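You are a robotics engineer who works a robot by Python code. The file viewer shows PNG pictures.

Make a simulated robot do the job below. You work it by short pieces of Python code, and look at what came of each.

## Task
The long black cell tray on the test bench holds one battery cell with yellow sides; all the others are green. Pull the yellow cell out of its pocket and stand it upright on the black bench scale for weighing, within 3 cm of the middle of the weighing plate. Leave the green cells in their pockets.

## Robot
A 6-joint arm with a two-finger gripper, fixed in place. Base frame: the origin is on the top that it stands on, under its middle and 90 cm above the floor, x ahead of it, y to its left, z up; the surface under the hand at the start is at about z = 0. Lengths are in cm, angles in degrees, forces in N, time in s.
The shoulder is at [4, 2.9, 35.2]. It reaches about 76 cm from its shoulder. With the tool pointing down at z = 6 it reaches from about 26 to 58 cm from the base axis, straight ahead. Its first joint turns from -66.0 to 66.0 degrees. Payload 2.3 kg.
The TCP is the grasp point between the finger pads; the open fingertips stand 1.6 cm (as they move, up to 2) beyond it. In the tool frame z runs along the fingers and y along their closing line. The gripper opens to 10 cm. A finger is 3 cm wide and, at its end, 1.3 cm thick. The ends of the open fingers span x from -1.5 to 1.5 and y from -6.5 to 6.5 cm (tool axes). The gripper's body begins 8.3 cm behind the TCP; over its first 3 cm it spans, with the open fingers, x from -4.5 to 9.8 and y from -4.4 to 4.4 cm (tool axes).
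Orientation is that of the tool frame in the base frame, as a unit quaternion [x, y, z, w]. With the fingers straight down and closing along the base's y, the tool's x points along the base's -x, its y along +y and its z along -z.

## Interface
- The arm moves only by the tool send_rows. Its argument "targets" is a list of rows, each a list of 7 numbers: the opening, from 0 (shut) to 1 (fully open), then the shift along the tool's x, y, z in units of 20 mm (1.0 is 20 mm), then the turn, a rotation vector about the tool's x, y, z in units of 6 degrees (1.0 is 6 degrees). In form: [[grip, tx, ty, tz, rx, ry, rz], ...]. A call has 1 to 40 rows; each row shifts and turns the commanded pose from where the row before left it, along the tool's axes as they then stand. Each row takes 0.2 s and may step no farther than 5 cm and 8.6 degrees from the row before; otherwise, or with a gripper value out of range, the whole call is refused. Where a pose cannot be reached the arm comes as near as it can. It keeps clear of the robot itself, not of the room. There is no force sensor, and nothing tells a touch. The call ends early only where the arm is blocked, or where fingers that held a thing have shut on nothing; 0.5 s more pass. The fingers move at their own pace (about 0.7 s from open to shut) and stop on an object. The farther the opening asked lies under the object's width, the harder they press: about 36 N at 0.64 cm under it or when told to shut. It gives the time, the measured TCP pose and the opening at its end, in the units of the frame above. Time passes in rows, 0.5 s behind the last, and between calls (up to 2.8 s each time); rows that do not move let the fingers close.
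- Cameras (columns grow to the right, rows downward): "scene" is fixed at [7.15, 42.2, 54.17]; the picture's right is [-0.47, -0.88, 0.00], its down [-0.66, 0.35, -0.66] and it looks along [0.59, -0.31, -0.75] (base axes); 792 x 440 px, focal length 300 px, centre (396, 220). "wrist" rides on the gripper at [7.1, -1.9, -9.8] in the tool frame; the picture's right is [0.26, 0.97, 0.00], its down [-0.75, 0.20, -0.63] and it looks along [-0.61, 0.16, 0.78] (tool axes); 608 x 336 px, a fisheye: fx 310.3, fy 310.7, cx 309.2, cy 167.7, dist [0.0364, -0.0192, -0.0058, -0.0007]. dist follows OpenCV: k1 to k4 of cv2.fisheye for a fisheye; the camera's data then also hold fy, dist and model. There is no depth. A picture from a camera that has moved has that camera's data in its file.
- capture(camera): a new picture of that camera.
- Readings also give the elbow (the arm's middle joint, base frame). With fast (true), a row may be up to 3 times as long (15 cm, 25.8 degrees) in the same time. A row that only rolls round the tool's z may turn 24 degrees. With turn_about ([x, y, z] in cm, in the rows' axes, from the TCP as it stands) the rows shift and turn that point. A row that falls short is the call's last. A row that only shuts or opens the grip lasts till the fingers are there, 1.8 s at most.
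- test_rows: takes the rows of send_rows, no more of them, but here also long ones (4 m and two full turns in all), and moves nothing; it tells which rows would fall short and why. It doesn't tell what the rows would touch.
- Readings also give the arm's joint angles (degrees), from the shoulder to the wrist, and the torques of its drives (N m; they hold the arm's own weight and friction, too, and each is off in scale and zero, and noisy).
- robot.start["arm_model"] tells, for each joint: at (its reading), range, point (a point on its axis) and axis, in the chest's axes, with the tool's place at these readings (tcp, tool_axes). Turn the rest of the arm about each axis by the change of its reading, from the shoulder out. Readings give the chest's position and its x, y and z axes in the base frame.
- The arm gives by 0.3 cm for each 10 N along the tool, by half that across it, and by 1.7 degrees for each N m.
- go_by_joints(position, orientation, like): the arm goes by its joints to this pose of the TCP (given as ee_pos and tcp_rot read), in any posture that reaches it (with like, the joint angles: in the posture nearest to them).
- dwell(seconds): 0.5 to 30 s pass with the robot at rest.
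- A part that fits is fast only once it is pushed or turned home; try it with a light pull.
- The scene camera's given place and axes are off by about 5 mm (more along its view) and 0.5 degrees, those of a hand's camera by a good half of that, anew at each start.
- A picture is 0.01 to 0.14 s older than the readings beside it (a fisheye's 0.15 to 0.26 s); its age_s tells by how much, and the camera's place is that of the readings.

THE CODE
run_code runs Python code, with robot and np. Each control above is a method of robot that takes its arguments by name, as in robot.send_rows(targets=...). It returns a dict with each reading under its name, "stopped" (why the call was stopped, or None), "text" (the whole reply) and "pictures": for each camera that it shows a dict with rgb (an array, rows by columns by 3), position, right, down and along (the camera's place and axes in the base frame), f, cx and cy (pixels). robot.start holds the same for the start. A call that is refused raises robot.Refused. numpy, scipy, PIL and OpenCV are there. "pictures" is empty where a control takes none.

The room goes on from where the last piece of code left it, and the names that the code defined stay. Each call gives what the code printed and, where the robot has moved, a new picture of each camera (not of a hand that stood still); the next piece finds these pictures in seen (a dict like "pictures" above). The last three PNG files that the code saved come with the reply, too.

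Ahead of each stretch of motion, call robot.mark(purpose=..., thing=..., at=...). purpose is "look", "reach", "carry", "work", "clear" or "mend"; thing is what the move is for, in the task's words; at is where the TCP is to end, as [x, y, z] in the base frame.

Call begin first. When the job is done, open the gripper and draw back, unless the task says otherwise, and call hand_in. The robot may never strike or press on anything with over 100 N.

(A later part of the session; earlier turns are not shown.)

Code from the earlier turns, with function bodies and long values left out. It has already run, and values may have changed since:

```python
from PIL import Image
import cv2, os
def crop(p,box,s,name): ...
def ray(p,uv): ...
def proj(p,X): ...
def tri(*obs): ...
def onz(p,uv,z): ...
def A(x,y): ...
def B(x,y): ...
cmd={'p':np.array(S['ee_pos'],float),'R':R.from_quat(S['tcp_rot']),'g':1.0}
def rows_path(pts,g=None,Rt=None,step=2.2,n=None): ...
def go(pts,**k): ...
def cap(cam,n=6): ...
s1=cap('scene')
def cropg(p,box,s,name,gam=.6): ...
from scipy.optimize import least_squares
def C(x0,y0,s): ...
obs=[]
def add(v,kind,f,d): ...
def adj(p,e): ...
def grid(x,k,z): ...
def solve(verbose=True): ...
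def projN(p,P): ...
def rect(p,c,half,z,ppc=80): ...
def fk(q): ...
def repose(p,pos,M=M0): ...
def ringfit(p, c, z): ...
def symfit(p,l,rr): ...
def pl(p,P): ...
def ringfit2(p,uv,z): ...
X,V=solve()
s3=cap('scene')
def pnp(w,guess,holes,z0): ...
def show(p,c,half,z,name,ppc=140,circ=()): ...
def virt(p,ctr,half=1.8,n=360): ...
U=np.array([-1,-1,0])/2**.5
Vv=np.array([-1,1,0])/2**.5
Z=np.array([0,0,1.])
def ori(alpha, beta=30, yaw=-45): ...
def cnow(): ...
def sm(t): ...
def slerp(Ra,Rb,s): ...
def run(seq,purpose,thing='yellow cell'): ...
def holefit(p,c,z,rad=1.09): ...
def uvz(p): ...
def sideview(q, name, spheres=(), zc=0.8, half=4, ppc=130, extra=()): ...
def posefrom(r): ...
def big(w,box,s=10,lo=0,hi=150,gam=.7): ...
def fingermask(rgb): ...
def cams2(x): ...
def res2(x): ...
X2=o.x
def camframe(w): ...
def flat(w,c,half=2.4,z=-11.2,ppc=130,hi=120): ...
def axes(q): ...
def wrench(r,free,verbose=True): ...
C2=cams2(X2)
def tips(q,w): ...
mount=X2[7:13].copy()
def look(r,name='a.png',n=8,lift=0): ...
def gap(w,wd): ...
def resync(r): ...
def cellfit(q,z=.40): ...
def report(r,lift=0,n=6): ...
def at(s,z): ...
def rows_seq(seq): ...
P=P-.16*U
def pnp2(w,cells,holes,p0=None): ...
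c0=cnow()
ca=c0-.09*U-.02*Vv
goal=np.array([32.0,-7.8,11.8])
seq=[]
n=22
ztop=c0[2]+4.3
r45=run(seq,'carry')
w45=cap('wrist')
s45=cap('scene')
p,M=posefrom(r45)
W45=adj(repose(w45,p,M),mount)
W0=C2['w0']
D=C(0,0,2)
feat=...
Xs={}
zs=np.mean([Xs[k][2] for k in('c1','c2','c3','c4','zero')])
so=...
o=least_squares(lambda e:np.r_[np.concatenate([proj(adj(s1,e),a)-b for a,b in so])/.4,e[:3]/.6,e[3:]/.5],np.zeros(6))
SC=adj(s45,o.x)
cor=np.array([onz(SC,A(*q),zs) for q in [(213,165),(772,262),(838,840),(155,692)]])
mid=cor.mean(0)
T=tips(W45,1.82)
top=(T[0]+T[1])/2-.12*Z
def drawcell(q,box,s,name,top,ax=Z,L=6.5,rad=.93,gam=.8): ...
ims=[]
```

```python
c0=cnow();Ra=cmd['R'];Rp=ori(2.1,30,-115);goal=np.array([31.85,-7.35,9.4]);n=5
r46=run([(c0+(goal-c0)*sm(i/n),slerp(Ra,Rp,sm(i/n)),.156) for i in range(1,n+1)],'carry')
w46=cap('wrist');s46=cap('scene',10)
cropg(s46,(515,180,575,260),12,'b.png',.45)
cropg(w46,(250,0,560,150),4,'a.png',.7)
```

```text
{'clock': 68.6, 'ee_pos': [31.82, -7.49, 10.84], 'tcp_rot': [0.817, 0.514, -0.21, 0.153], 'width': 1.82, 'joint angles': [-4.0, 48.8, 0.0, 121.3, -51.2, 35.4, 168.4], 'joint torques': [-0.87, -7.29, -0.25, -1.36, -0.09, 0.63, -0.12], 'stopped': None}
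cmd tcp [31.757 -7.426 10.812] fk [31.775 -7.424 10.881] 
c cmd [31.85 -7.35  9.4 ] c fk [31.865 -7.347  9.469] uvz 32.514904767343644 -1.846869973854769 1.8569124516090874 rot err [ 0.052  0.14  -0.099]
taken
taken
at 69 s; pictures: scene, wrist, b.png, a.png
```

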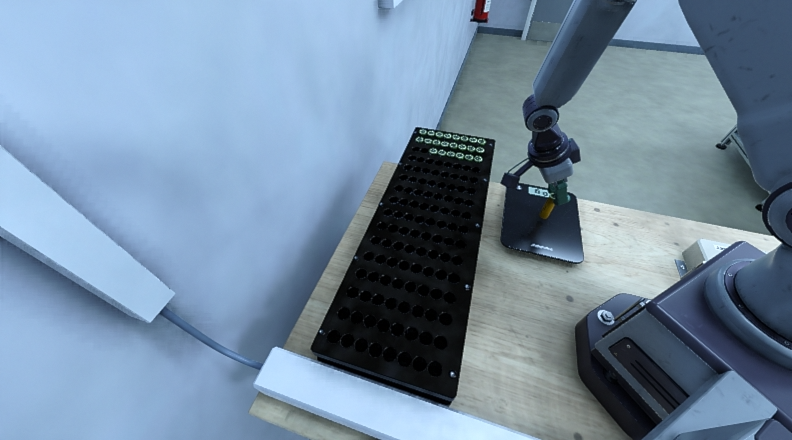

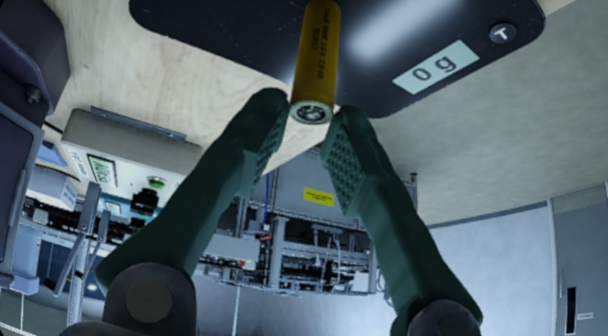

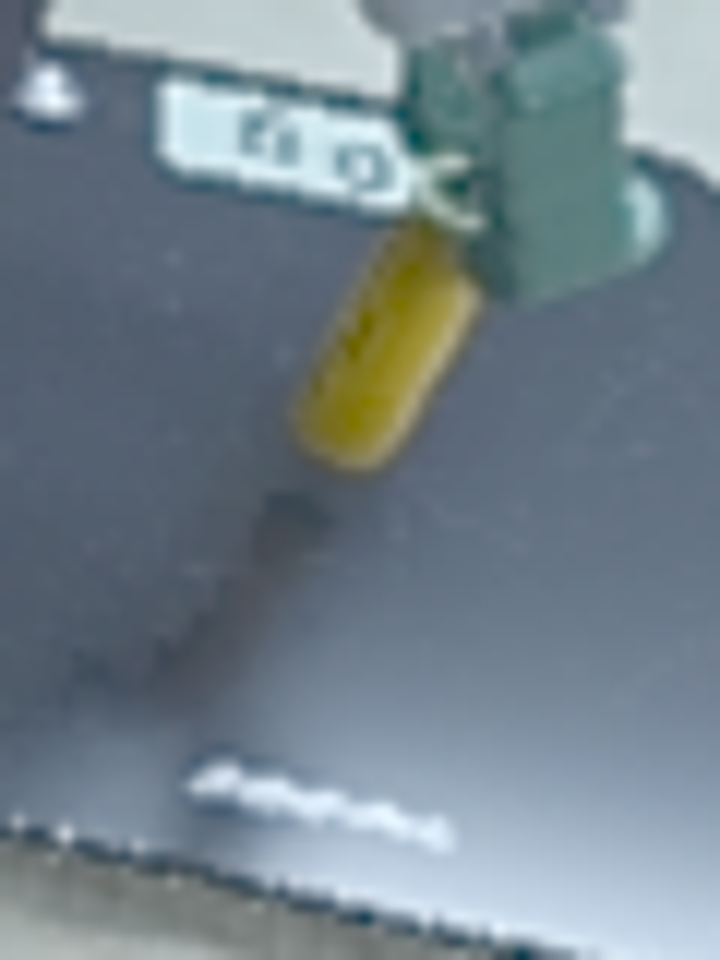

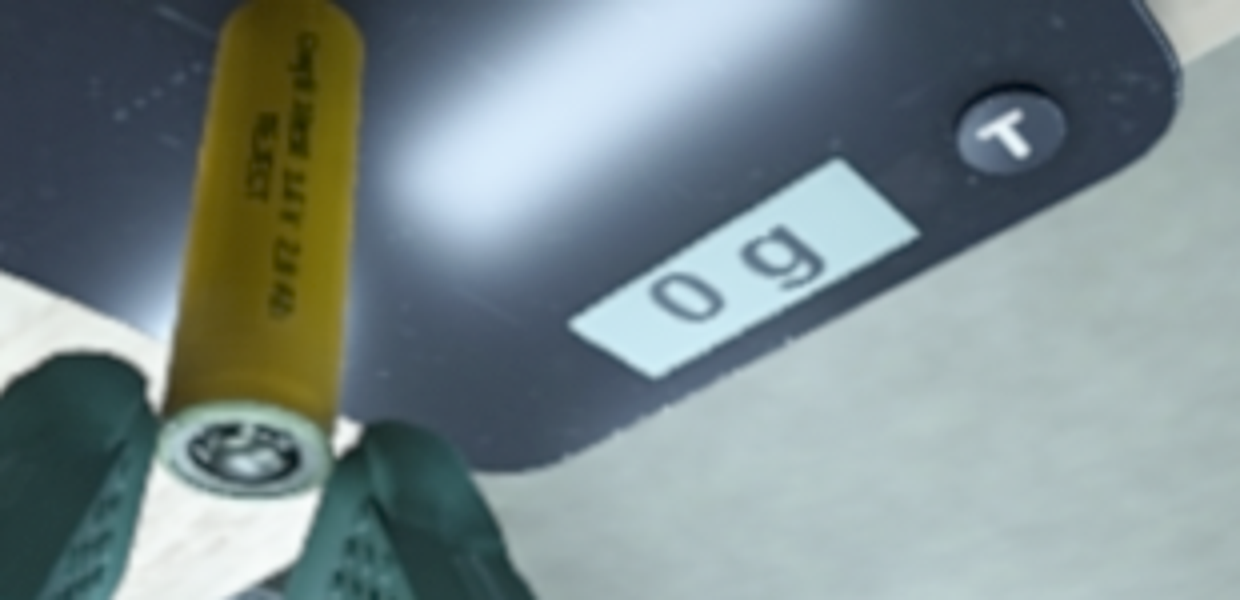

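```python
p,M=posefrom(r46);W46=adj(repose(w46,p,M),mount);F_=C(250,0,4)
for k,uv in {'c1':(567,325),'c2':(655,380),'c3':(922,234),'c4':(840,156),'zero':(686,298)}.items():print(k,tri((W45,feat[k][1]),(W46,F_(*uv))))
c0=cnow()
r47=run([(c0-dz*Z,Rp,.156) for dz in(.25,.65,1.0,1.2,1.25)],'carry')
w47=cap('wrist');s47=cap('scene',10)
cropg(s47,(515,180,575,260),12,'b.png',.45)
cropg(w47,(250,0,560,150),4,'a.png',.7)
```

```text
c1 (array([ 35.3 , -15.88,   1.08]), [0.12, 0.12])
c2 (array([ 36.99, -17.14,   1.48]), [0.16, 0.16])
c3 (array([ 41.13, -12.45,   1.81]), [0.2, 0.2])
c4 (array([ 40.  , -12.21,   0.27]), [0.14, 0.14])
zero (array([ 37.44, -14.89,   1.25]), [0.14, 0.14])
{'clock': 69.6, 'ee_pos': [31.81, -7.42, 9.79], 'tcp_rot': [0.817, 0.514, -0.211, 0.154], 'width': 1.82, 'joint angles': [-4.0, 51.1, 0.0, 120.6, -53.0, 34.5, 170.5], 'joint torques': [-1.34, -7.85, -0.19, -1.05, -0.14, 0.35, -0.07], 'stopped': None}
cmd tcp [31.757 -7.426  9.562] fk [31.786 -7.442  9.737] 
c cmd [31.85 -7.35  8.15] c fk [31.873 -7.366  8.324] uvz 32.52270298468664 -1.866467173868873 0.7124675313310735 rot err [ 0.004  0.235 -0.026]
taken
taken
at 70 s; pictures: scene, wrist, b.png, a.png
```

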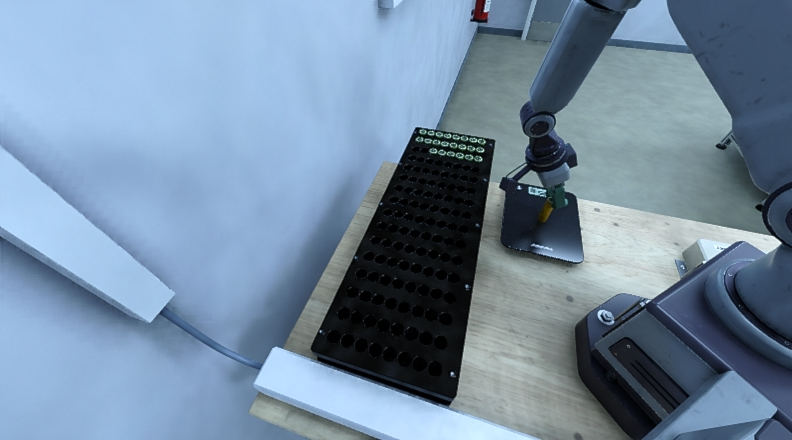

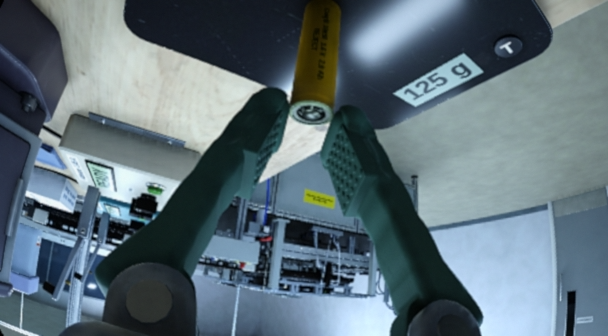

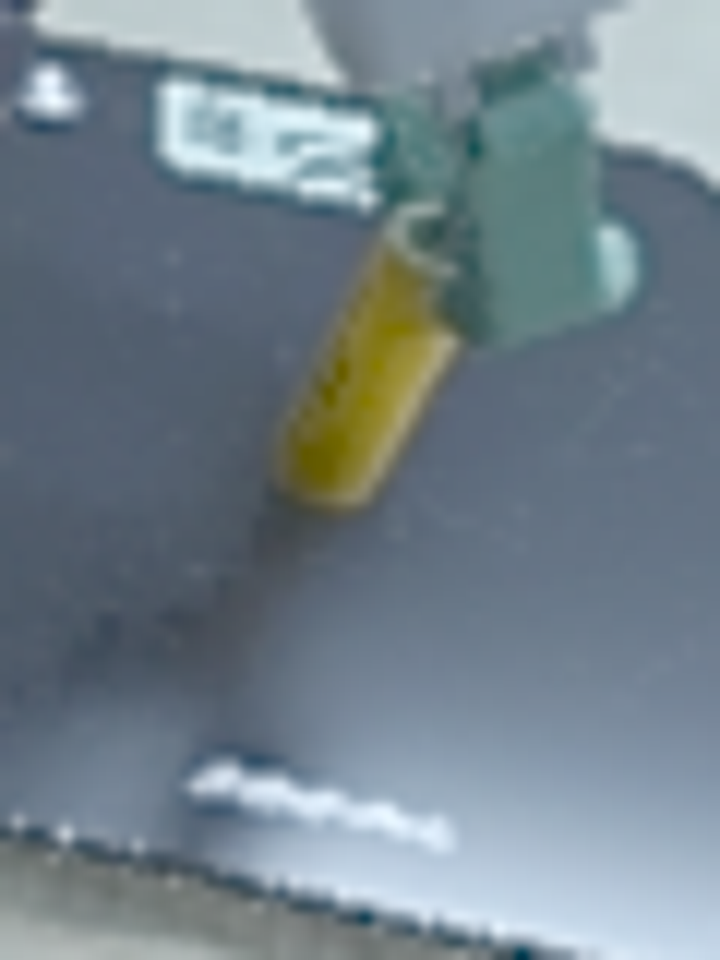

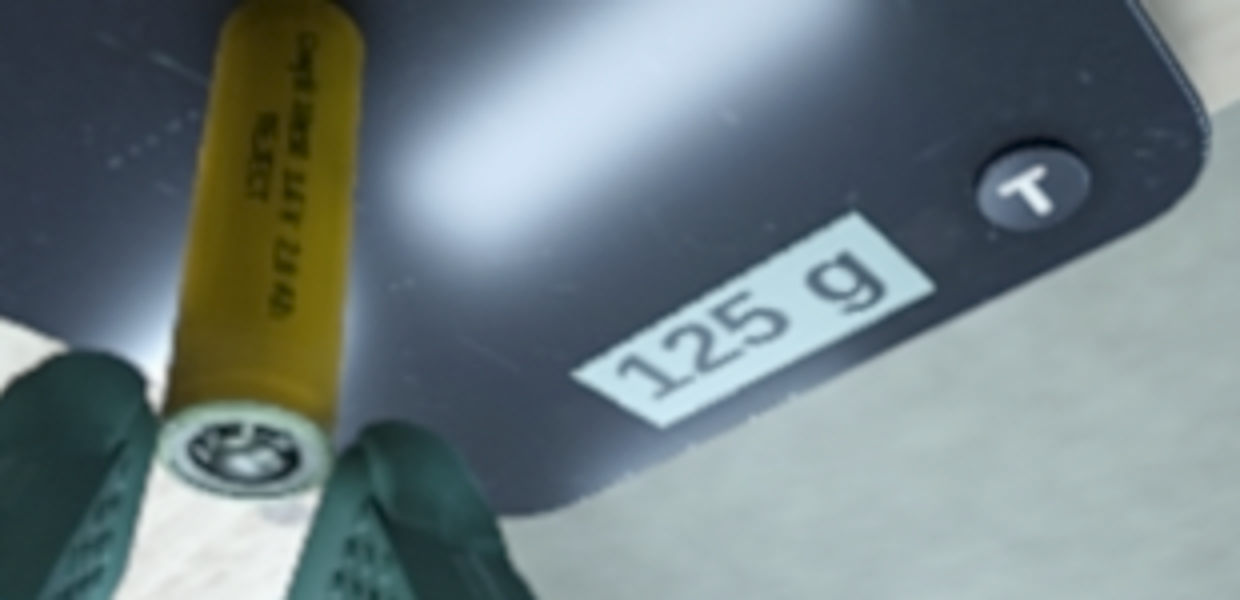

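```python
c0=cnow();n=9
seq=[(c0+.02*Z,Rp,.22),(c0+.02*Z,Rp,.42)]+[(c0+(.02+13*sm(i/n))*Z,Rp,.42+.58*sm(i/n)) for i in range(1,n+1)]
r48=run(seq,'clear')
w48=cap('wrist');s48=cap('scene',10)
cropg(s48,(480,160,610,280),8,'a.png',.7)
cropg(s48,(385,115,505,195),9,'b.png',.7)
```

```text
{'clock': 72.7, 'ee_pos': [31.83, -7.34, 22.71], 'tcp_rot': [0.817, 0.516, -0.208, 0.154], 'width': 9.75, 'joint angles': [-4.0, 26.9, 0.0, 121.8, -35.6, 51.0, 147.0], 'joint torques': [-1.42, -6.58, -0.24, -2.4, -0.29, 0.45, -0.08], 'stopped': None}
cmd tcp [31.757 -7.426 22.582] fk [31.674 -7.451 22.653] 
c cmd [31.85 -7.35 21.17] c fk [31.767 -7.374 21.241] uvz 32.60323884933281 -1.796788221127591 13.629475830788943 rot err [ 0.06  -0.029  0.142]
taken
taken
at 73 s; pictures: scene, wrist, a.png, b.png
```

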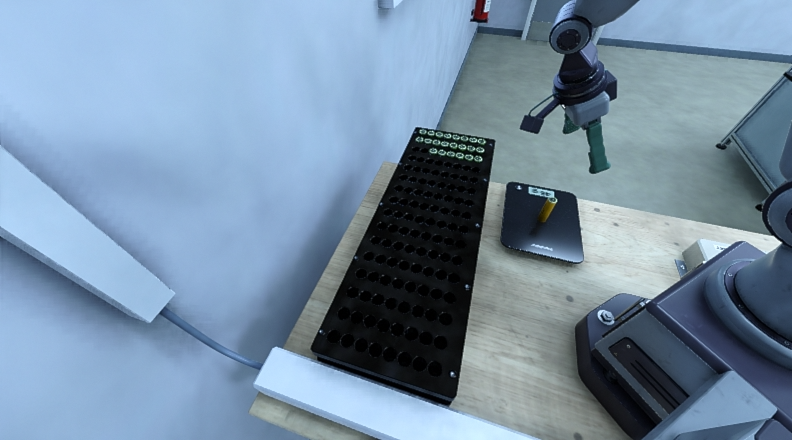

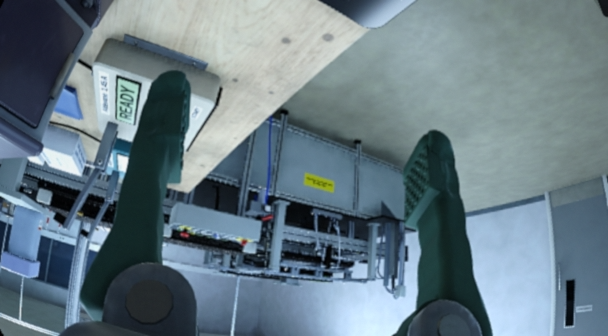

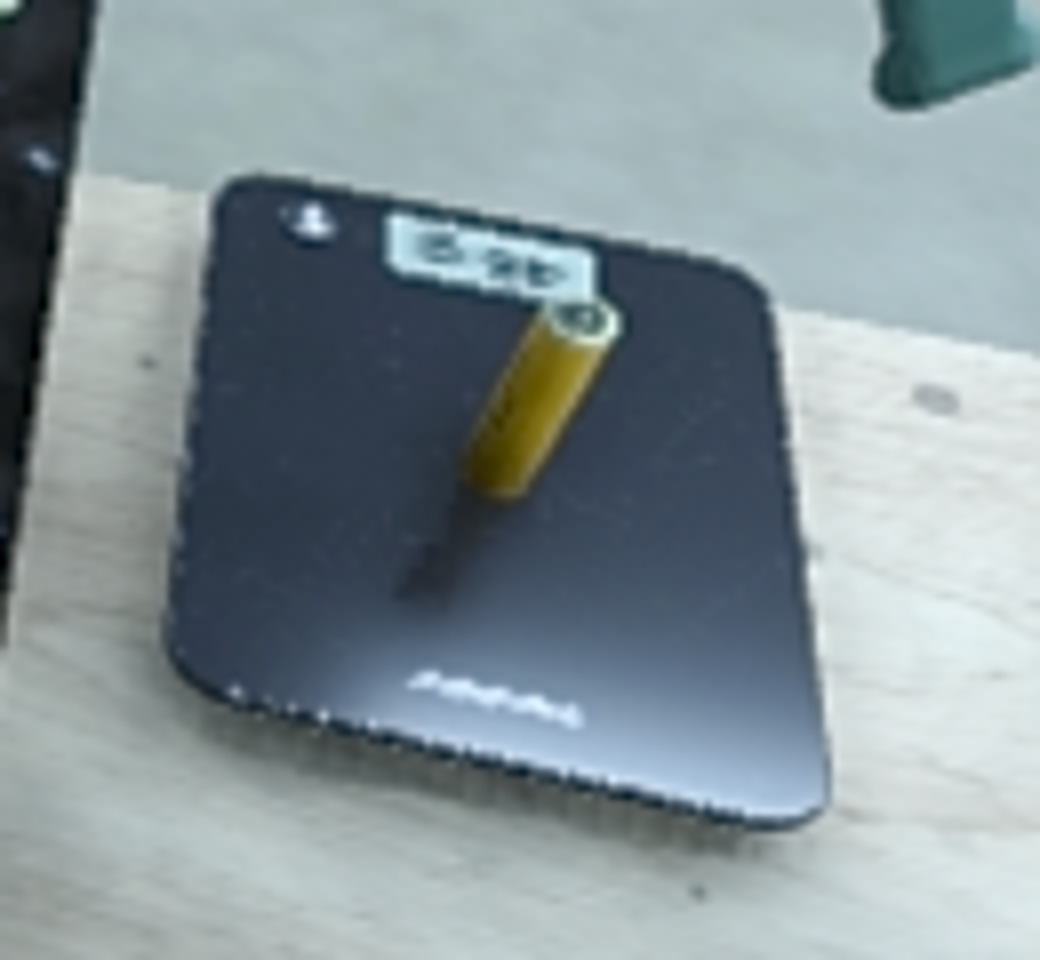

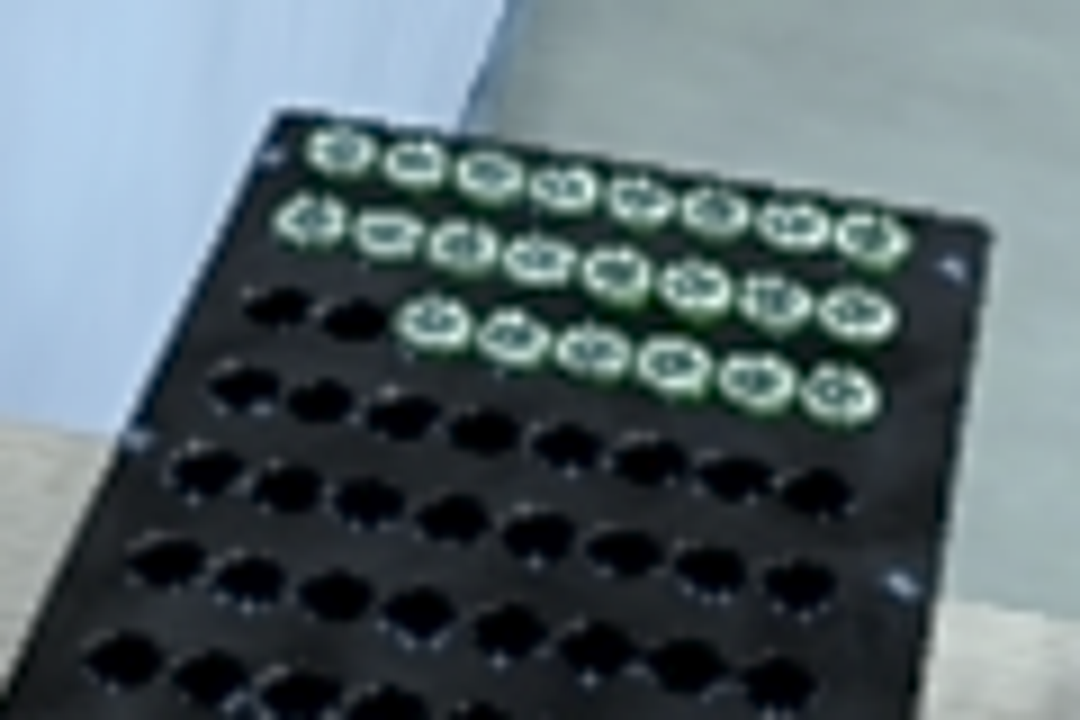

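```python
zs=1.6
cor=np.array([onz(V['s'],A(*q),zs) for q in [(213,165),(772,262),(838,840),(155,692)]]);mid=cor.mean(0)
foot=onz(V['s'],A(498,475),zs);topc=onz(V['s'],A(582,320),zs+6.5)
print(mid,foot,topc,np.linalg.norm(foot-mid))
print('tray far end shift',onz(V['s'],C(385,115,9)(952,267),7.8)-onz(V['s'],C(380,100,9)(1017,406),7.8))
```

```text
[32.223 -8.15   1.6  ] [31.68 -8.01  1.6 ] [31.59 -7.77  8.1 ] 0.5602733707753783
tray far end shift [0.42 0.39 0.  ]
at 73 s; pictures: none, as the robot has not moved
```

Request:
hand_in()

```text
Handed in.
```

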